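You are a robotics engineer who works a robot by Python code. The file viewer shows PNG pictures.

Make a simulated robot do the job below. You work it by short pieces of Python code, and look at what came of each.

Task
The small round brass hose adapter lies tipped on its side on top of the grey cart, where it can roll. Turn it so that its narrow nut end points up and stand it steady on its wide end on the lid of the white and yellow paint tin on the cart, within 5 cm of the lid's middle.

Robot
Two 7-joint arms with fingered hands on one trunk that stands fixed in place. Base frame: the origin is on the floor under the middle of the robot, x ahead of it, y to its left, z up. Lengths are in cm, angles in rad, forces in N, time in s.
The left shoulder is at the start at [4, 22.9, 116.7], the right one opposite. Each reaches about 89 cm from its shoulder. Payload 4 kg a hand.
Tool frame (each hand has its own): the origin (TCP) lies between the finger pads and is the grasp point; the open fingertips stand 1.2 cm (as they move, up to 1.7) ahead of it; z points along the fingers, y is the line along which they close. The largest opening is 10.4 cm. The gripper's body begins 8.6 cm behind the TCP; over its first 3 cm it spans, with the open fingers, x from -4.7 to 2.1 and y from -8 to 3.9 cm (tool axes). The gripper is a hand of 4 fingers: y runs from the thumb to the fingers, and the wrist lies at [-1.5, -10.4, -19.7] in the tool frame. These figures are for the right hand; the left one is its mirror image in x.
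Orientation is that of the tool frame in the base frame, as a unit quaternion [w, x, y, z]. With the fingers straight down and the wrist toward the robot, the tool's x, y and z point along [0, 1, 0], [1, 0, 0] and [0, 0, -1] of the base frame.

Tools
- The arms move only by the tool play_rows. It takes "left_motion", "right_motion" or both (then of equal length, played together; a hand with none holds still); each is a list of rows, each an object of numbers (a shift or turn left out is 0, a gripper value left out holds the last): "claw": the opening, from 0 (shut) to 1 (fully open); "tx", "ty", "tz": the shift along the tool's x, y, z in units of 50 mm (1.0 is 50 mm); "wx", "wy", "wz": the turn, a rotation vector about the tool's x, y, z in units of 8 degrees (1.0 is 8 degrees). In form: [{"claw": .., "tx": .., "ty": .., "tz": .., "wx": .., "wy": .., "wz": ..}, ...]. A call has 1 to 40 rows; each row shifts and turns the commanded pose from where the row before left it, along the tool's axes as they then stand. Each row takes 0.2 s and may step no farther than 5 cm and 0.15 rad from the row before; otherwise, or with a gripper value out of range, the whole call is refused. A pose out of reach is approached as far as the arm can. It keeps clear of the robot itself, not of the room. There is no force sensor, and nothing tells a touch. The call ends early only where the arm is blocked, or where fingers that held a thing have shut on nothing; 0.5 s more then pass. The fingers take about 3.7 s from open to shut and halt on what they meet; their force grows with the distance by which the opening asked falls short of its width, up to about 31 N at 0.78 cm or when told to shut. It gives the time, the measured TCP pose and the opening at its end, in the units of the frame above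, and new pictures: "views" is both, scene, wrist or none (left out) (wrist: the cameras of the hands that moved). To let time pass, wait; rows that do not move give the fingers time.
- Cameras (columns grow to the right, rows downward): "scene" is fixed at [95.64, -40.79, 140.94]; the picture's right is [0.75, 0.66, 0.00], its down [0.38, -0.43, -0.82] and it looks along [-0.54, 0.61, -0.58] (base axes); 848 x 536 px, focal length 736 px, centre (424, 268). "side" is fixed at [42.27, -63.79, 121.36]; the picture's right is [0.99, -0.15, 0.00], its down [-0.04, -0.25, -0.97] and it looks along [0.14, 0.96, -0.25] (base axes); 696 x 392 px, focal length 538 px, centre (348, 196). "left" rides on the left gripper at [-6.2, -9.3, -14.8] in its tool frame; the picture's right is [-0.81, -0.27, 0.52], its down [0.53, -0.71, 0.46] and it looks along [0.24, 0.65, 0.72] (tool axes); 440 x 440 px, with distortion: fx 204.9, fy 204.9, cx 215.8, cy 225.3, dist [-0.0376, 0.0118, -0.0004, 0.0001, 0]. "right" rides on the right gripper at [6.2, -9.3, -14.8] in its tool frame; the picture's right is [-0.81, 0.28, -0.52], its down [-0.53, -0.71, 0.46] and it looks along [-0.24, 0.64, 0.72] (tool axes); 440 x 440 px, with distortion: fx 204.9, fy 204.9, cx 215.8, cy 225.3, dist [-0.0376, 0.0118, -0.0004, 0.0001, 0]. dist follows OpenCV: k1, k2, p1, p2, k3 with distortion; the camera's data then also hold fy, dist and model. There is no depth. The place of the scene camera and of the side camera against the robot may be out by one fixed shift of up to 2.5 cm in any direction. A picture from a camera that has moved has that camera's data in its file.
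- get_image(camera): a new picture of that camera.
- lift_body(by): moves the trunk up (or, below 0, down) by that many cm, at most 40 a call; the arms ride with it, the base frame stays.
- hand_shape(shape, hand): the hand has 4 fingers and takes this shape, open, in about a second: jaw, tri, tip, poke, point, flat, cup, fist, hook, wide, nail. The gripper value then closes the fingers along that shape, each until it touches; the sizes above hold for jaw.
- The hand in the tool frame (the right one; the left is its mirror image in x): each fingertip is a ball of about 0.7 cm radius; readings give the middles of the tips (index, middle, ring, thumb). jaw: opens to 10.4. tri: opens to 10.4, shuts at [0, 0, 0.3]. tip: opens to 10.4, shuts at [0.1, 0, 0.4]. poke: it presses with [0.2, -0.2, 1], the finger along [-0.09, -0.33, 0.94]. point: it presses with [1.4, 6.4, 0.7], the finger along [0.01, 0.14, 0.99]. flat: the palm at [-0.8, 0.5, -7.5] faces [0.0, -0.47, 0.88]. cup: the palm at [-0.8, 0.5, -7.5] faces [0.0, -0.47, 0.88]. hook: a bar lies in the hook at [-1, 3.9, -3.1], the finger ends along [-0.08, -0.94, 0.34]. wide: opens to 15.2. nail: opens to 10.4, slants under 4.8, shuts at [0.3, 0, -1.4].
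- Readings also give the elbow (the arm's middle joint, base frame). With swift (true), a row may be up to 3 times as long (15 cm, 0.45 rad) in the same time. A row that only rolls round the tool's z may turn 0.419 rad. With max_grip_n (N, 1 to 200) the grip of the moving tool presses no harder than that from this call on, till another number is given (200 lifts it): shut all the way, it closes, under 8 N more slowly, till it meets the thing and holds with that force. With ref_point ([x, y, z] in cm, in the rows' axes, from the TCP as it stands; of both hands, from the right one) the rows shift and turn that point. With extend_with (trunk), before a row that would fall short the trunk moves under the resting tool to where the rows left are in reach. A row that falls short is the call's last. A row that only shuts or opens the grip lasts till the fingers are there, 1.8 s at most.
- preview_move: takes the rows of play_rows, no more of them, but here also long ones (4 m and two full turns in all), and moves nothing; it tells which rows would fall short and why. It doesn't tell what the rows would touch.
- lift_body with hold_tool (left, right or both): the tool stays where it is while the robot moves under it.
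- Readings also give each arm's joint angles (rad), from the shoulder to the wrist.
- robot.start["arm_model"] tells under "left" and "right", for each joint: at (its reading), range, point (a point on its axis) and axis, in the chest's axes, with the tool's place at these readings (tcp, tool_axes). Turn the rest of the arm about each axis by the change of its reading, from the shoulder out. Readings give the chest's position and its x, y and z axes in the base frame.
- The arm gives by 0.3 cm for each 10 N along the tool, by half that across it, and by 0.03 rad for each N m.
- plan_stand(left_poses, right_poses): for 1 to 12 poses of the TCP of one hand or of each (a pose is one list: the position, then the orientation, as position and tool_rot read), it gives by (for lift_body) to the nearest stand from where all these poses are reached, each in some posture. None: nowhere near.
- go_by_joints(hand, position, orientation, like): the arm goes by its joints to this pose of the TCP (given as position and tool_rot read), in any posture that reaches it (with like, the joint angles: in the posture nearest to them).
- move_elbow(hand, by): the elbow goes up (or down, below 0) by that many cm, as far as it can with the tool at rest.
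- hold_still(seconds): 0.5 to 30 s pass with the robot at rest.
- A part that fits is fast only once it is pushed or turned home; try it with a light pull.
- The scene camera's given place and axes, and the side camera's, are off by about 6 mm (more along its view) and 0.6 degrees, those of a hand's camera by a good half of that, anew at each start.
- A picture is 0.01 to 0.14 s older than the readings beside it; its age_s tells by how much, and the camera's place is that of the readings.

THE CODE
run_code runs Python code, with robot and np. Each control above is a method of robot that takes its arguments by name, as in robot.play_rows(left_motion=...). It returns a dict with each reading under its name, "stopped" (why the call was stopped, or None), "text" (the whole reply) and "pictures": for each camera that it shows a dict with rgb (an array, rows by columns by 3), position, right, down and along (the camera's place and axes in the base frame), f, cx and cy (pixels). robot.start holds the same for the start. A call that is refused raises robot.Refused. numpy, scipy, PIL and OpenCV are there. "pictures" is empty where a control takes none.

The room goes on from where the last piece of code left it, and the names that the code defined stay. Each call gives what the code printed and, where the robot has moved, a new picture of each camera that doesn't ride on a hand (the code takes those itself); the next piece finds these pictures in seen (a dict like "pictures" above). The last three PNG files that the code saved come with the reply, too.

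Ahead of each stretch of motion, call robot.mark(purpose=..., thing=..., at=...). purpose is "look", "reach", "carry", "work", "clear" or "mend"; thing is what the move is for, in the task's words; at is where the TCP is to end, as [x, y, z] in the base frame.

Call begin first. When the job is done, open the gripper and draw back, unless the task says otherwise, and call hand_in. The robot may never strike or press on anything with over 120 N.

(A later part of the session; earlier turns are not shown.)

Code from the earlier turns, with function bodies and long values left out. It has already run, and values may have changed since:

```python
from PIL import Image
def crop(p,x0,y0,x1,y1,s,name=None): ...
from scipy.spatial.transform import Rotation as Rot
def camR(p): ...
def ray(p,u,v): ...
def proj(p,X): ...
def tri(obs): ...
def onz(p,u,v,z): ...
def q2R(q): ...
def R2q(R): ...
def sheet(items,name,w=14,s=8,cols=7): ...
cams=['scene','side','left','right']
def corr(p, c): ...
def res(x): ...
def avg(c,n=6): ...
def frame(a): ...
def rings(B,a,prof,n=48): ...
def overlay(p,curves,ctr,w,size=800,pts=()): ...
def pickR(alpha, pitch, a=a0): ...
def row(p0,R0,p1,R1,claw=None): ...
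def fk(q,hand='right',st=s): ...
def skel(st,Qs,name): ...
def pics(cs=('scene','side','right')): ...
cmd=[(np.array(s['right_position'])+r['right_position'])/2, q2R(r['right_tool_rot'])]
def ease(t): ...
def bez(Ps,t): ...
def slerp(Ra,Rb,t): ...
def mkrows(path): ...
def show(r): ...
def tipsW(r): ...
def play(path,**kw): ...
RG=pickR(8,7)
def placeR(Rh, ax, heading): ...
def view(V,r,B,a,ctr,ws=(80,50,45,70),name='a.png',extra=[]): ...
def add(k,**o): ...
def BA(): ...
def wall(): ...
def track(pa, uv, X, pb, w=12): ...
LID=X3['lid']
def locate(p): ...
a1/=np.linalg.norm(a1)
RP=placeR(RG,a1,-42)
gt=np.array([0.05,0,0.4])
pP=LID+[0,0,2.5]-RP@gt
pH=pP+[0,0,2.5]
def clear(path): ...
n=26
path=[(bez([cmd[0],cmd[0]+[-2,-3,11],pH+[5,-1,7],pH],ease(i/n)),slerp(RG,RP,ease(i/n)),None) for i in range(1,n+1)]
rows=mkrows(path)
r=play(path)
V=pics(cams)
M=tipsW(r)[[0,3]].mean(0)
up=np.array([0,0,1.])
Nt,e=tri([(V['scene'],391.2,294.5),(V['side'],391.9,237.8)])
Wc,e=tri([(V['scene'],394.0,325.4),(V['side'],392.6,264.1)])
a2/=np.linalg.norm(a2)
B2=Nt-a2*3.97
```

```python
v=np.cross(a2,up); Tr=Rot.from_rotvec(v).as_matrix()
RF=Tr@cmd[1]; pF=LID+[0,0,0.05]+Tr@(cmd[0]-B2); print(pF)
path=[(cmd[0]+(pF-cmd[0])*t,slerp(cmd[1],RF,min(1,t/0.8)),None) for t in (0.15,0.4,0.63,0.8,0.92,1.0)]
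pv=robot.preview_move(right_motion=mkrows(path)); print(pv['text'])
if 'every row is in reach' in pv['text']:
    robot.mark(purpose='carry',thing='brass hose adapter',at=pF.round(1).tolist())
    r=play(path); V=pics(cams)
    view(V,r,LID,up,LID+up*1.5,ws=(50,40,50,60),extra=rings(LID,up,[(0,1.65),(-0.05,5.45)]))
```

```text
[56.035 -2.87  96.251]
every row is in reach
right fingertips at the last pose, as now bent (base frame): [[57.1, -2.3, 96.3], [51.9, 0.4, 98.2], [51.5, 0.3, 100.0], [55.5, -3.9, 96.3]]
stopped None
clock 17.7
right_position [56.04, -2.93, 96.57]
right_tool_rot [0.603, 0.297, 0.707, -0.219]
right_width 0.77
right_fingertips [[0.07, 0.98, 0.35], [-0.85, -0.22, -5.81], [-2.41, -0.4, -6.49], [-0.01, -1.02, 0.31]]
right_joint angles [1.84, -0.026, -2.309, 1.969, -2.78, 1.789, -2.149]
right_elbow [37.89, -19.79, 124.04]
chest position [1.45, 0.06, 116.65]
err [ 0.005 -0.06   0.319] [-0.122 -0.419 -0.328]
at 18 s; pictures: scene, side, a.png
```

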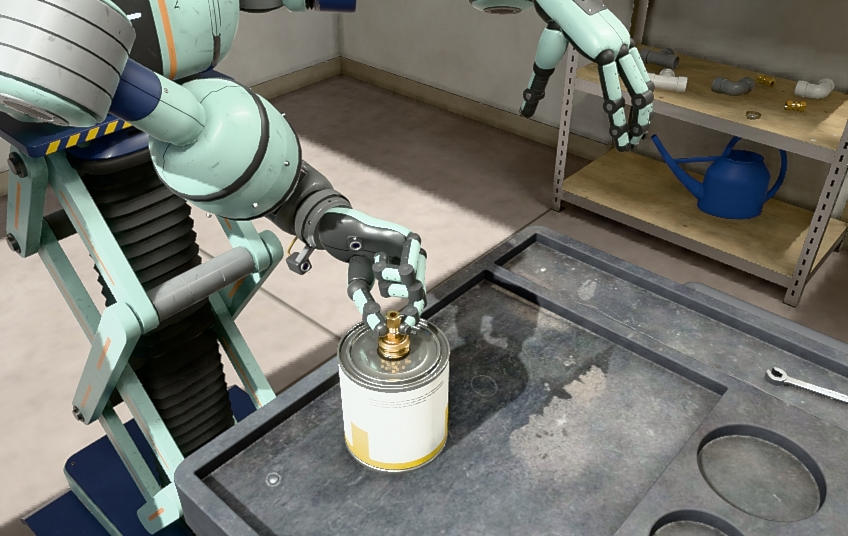

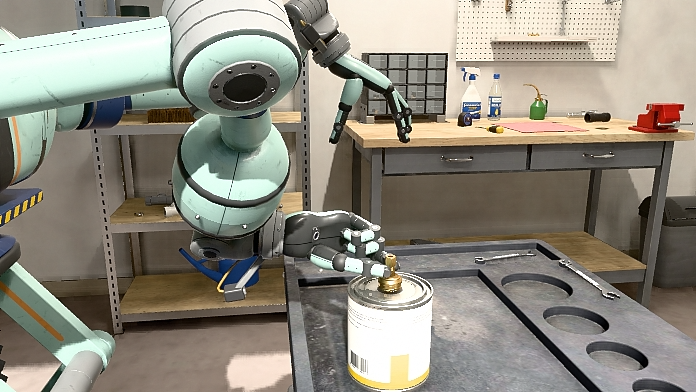

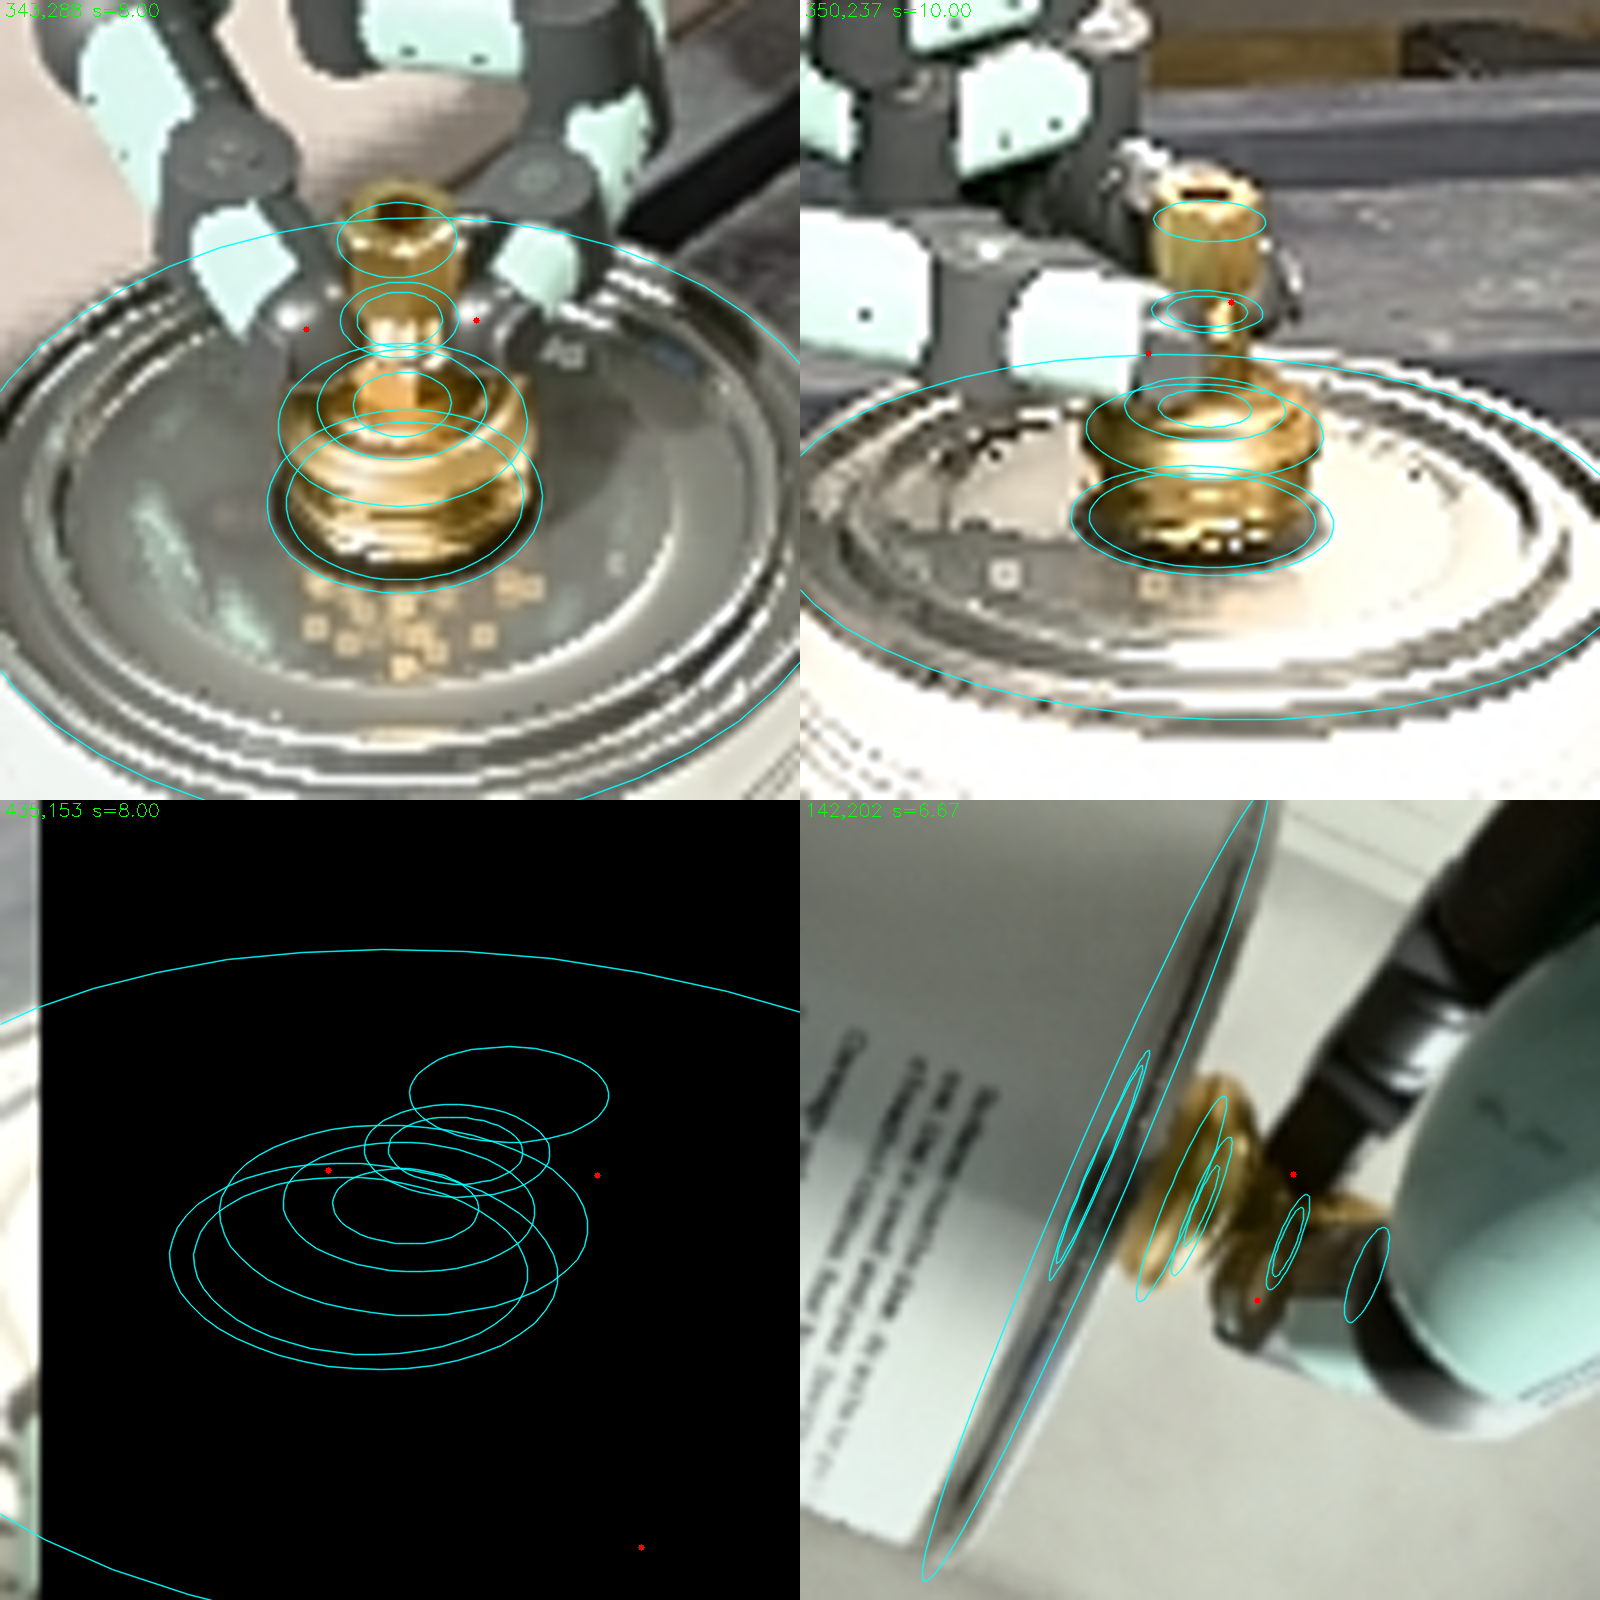

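```python
pOut=cmd[0]-cmd[1][:,2]*7+[0,0,9]
robot.mark(purpose='clear',thing='brass hose adapter',at=pOut.round(1).tolist())
r=play([(cmd[0].copy(),cmd[1],0.38)]); V=pics(cams)
view(V,r,LID,up,LID+up*1.5,ws=(50,40,50,60),extra=rings(LID,up,[(0,1.65),(-0.05,5.45)]))
n=9
path=[(bez([cmd[0],cmd[0]-cmd[1][:,2]*4+[0,0,2],pOut],ease(i/n)),cmd[1],0.38+0.62*i/n) for i in range(1,n+1)]
print(robot.preview_move(right_motion=mkrows(path))['text']); print(clear(path).round(1))
```

```text
stopped None
clock 19.3
right_position [56.11, -2.98, 96.49]
right_tool_rot [0.603, 0.296, 0.708, -0.218]
right_width 3.92
right_fingertips [[0.04, 2.69, 0.34], [-0.84, -0.36, -4.81], [-2.46, -0.77, -5.65], [-0.01, -2.85, 0.24]]
right_joint angles [1.838, -0.026, -2.309, 1.969, -2.78, 1.789, -2.149]
right_elbow [37.89, -19.79, 124.04]
chest position [1.51, 0.07, 116.65]
err [ 0.075 -0.11   0.239] [-0.084 -0.359 -0.144]
every row is in reach
right fingertips at the last pose, as now bent (base frame): [[53.1, 3.5, 106.7], [47.3, 4.5, 108.4], [46.7, 4.6, 110.1], [49.3, -0.5, 106.5]]
[[ 55.8  -2.7  96.4  -0.9  10.9  13.9   3.3  12.1  18.9]
 [ 55.3  -2.2  97.   -0.3  11.5  14.7   4.2  12.5  18.3]
 [ 54.6  -1.5  98.    0.7  12.4  15.9   5.5  13.2  17.6]
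 [ 53.7  -0.8  99.4   2.1  13.5  17.4   7.3  14.1  16.7]
 [ 52.9  -0.  101.1   3.8  14.7  19.1   9.3  15.2  15.9]
 [ 52.1   0.7 102.9   5.6  16.1  20.9  11.3  16.4  15.2]
 [ 51.5   1.3 104.7   7.5  17.3  22.5  13.2  17.6  14.6]
 [ 51.1   1.6 106.    8.8  18.3  23.6  14.5  18.5  13.5]
 [ 51.    1.8 106.5   9.4  18.6  24.1  15.1  18.9  13.1]]
at 19 s; pictures: scene, side, a.png
```

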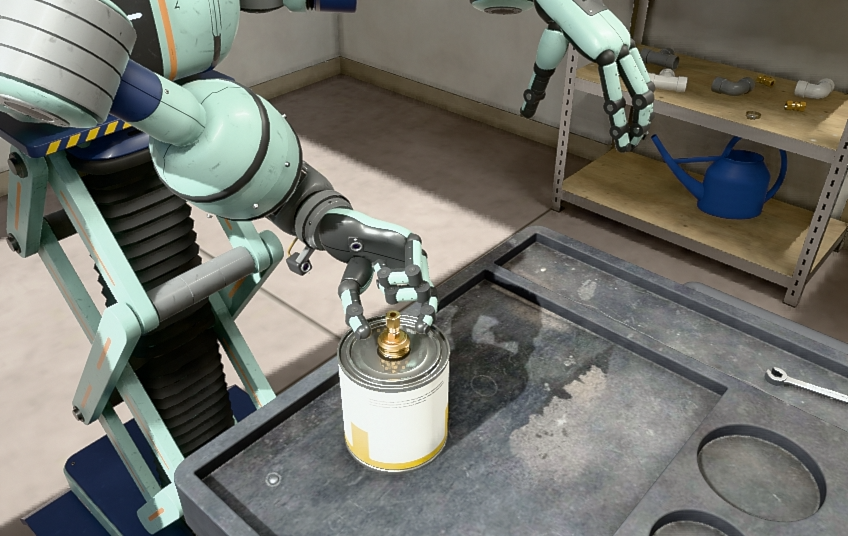

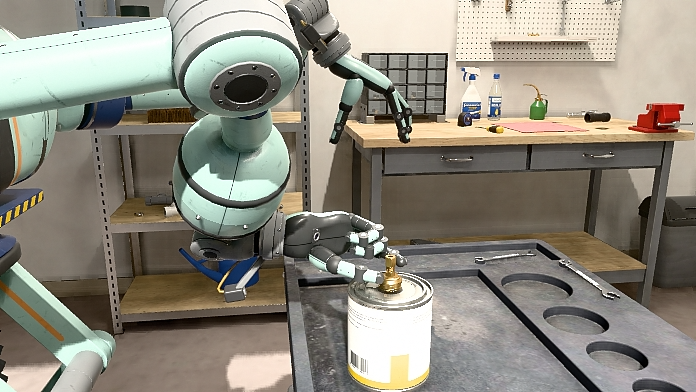

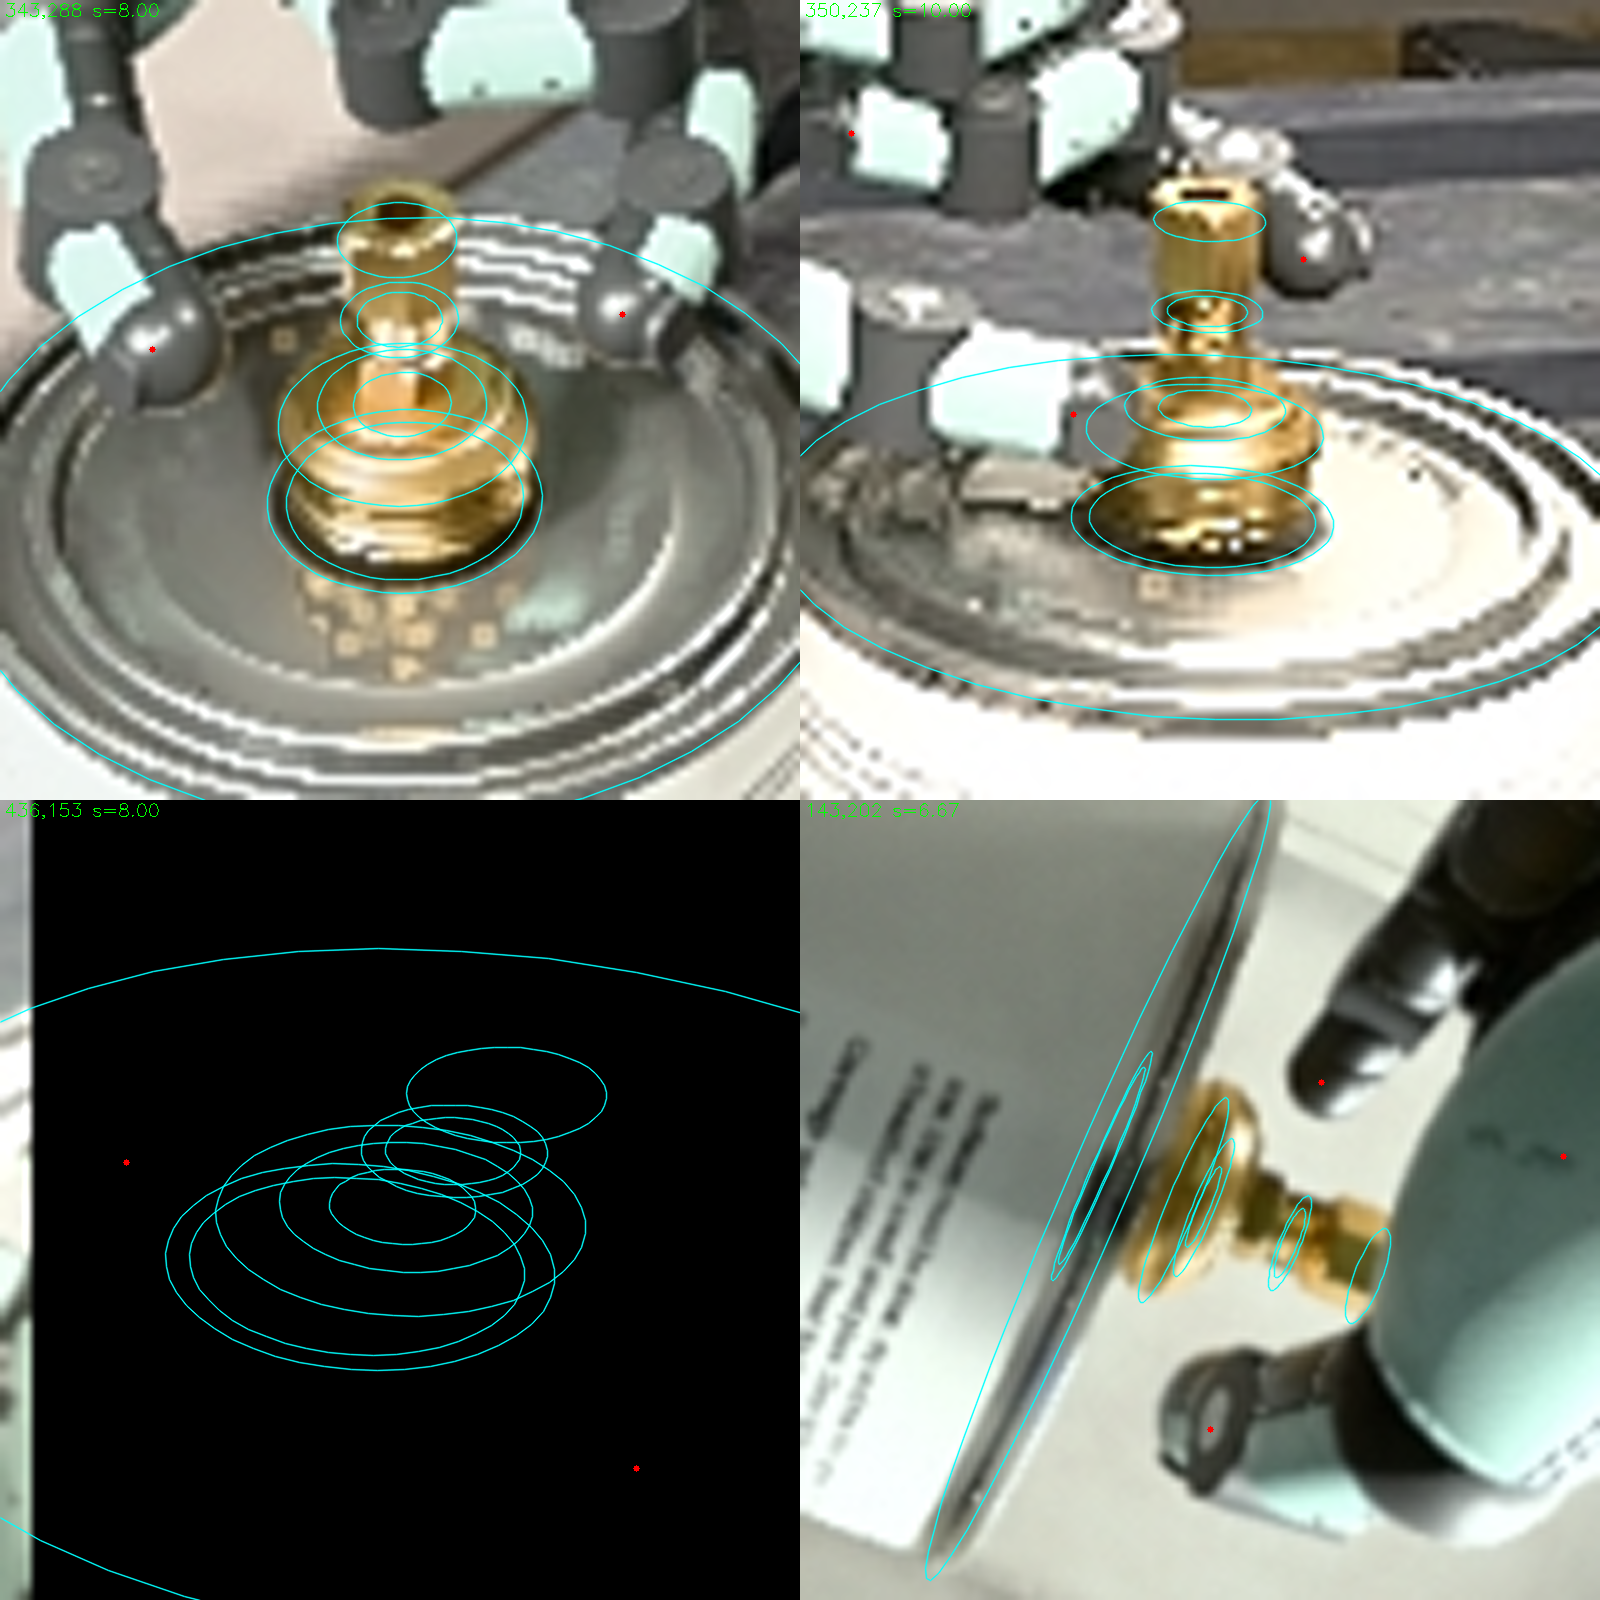

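```python
r=play(path); V=pics(cams)
Image.fromarray(np.hstack([overlay(V[c],[],LID+up*1.5,w,pts=[LID+up*4.25]) for c,w in (('scene',70),('side',55))])).save('a.png')
```

```text
stopped None
clock 22.3
right_position [50.94, 1.68, 106.73]
right_tool_rot [0.601, 0.296, 0.71, -0.219]
right_width 9.83
right_fingertips [[0.05, 5.78, 0.31], [-0.94, -0.29, -4.81], [-2.5, -0.68, -5.54], [0.11, -6.01, 0.14]]
right_joint angles [1.958, -0.042, -2.014, 2.079, -2.602, 1.93, -2.321]
right_elbow [36.34, -18.63, 128.66]
chest position [1.5, 0.06, 116.63]
err [-0.018 -0.095  0.196] [-0.048 -0.025 -0.195]
at 22 s; pictures: scene, side, a.png
```

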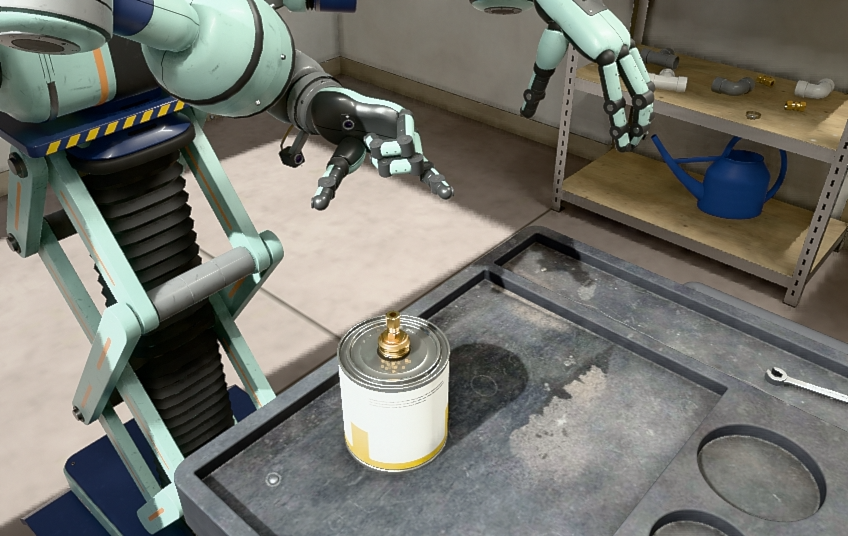

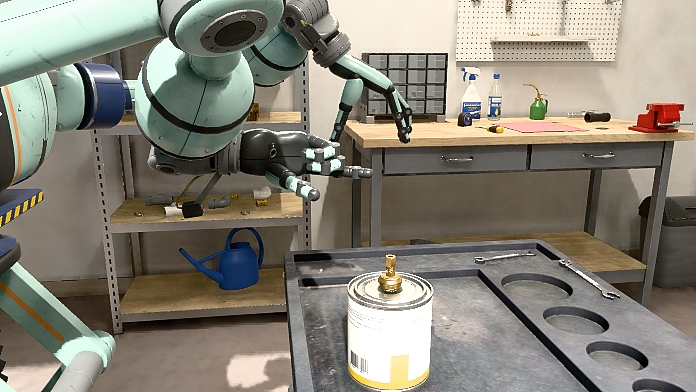

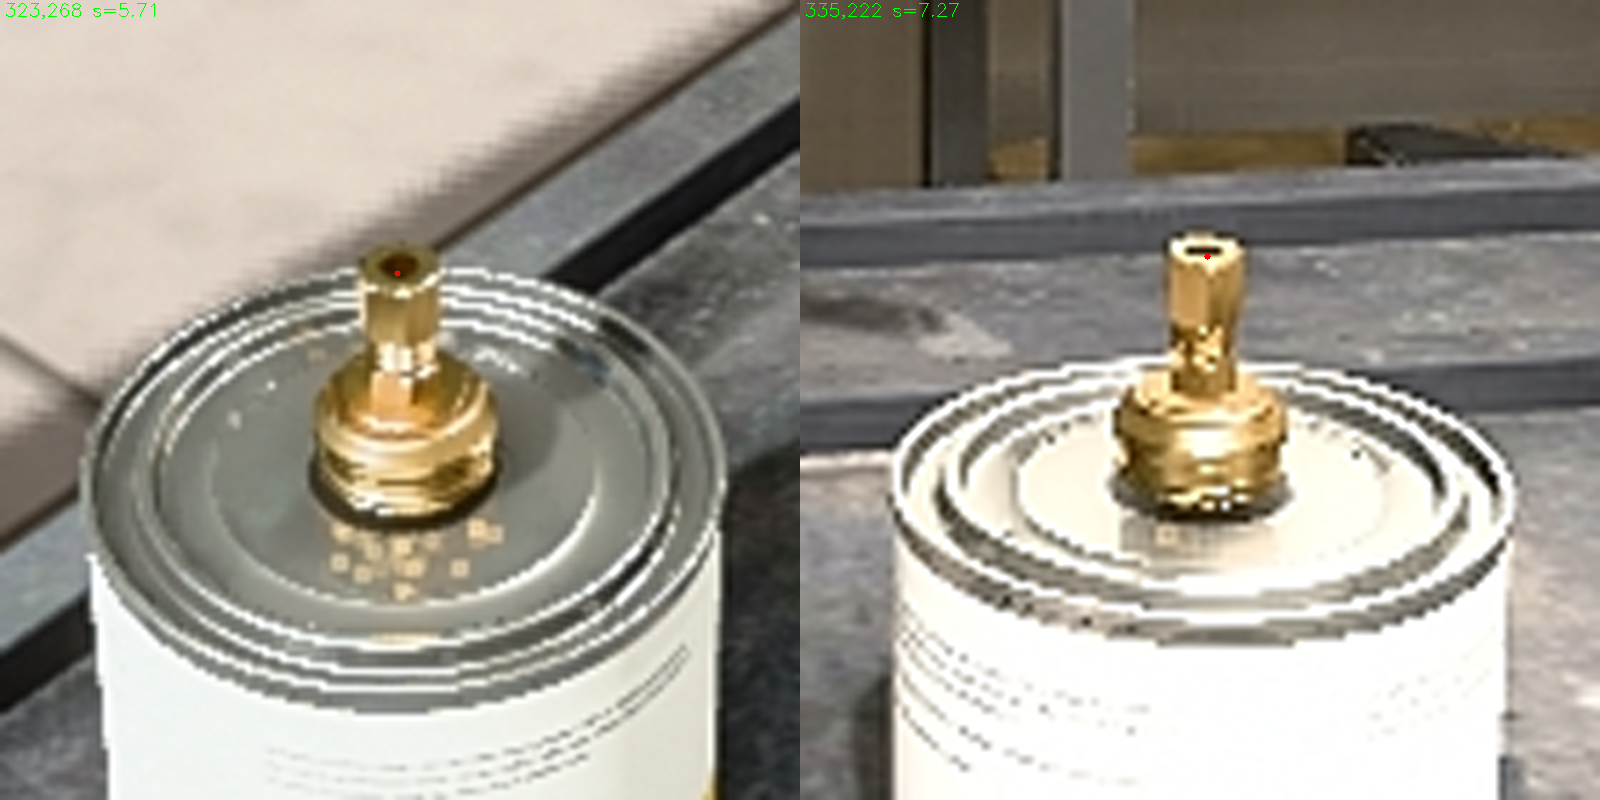

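Request:
hand_in()

```text
Handed in.
```

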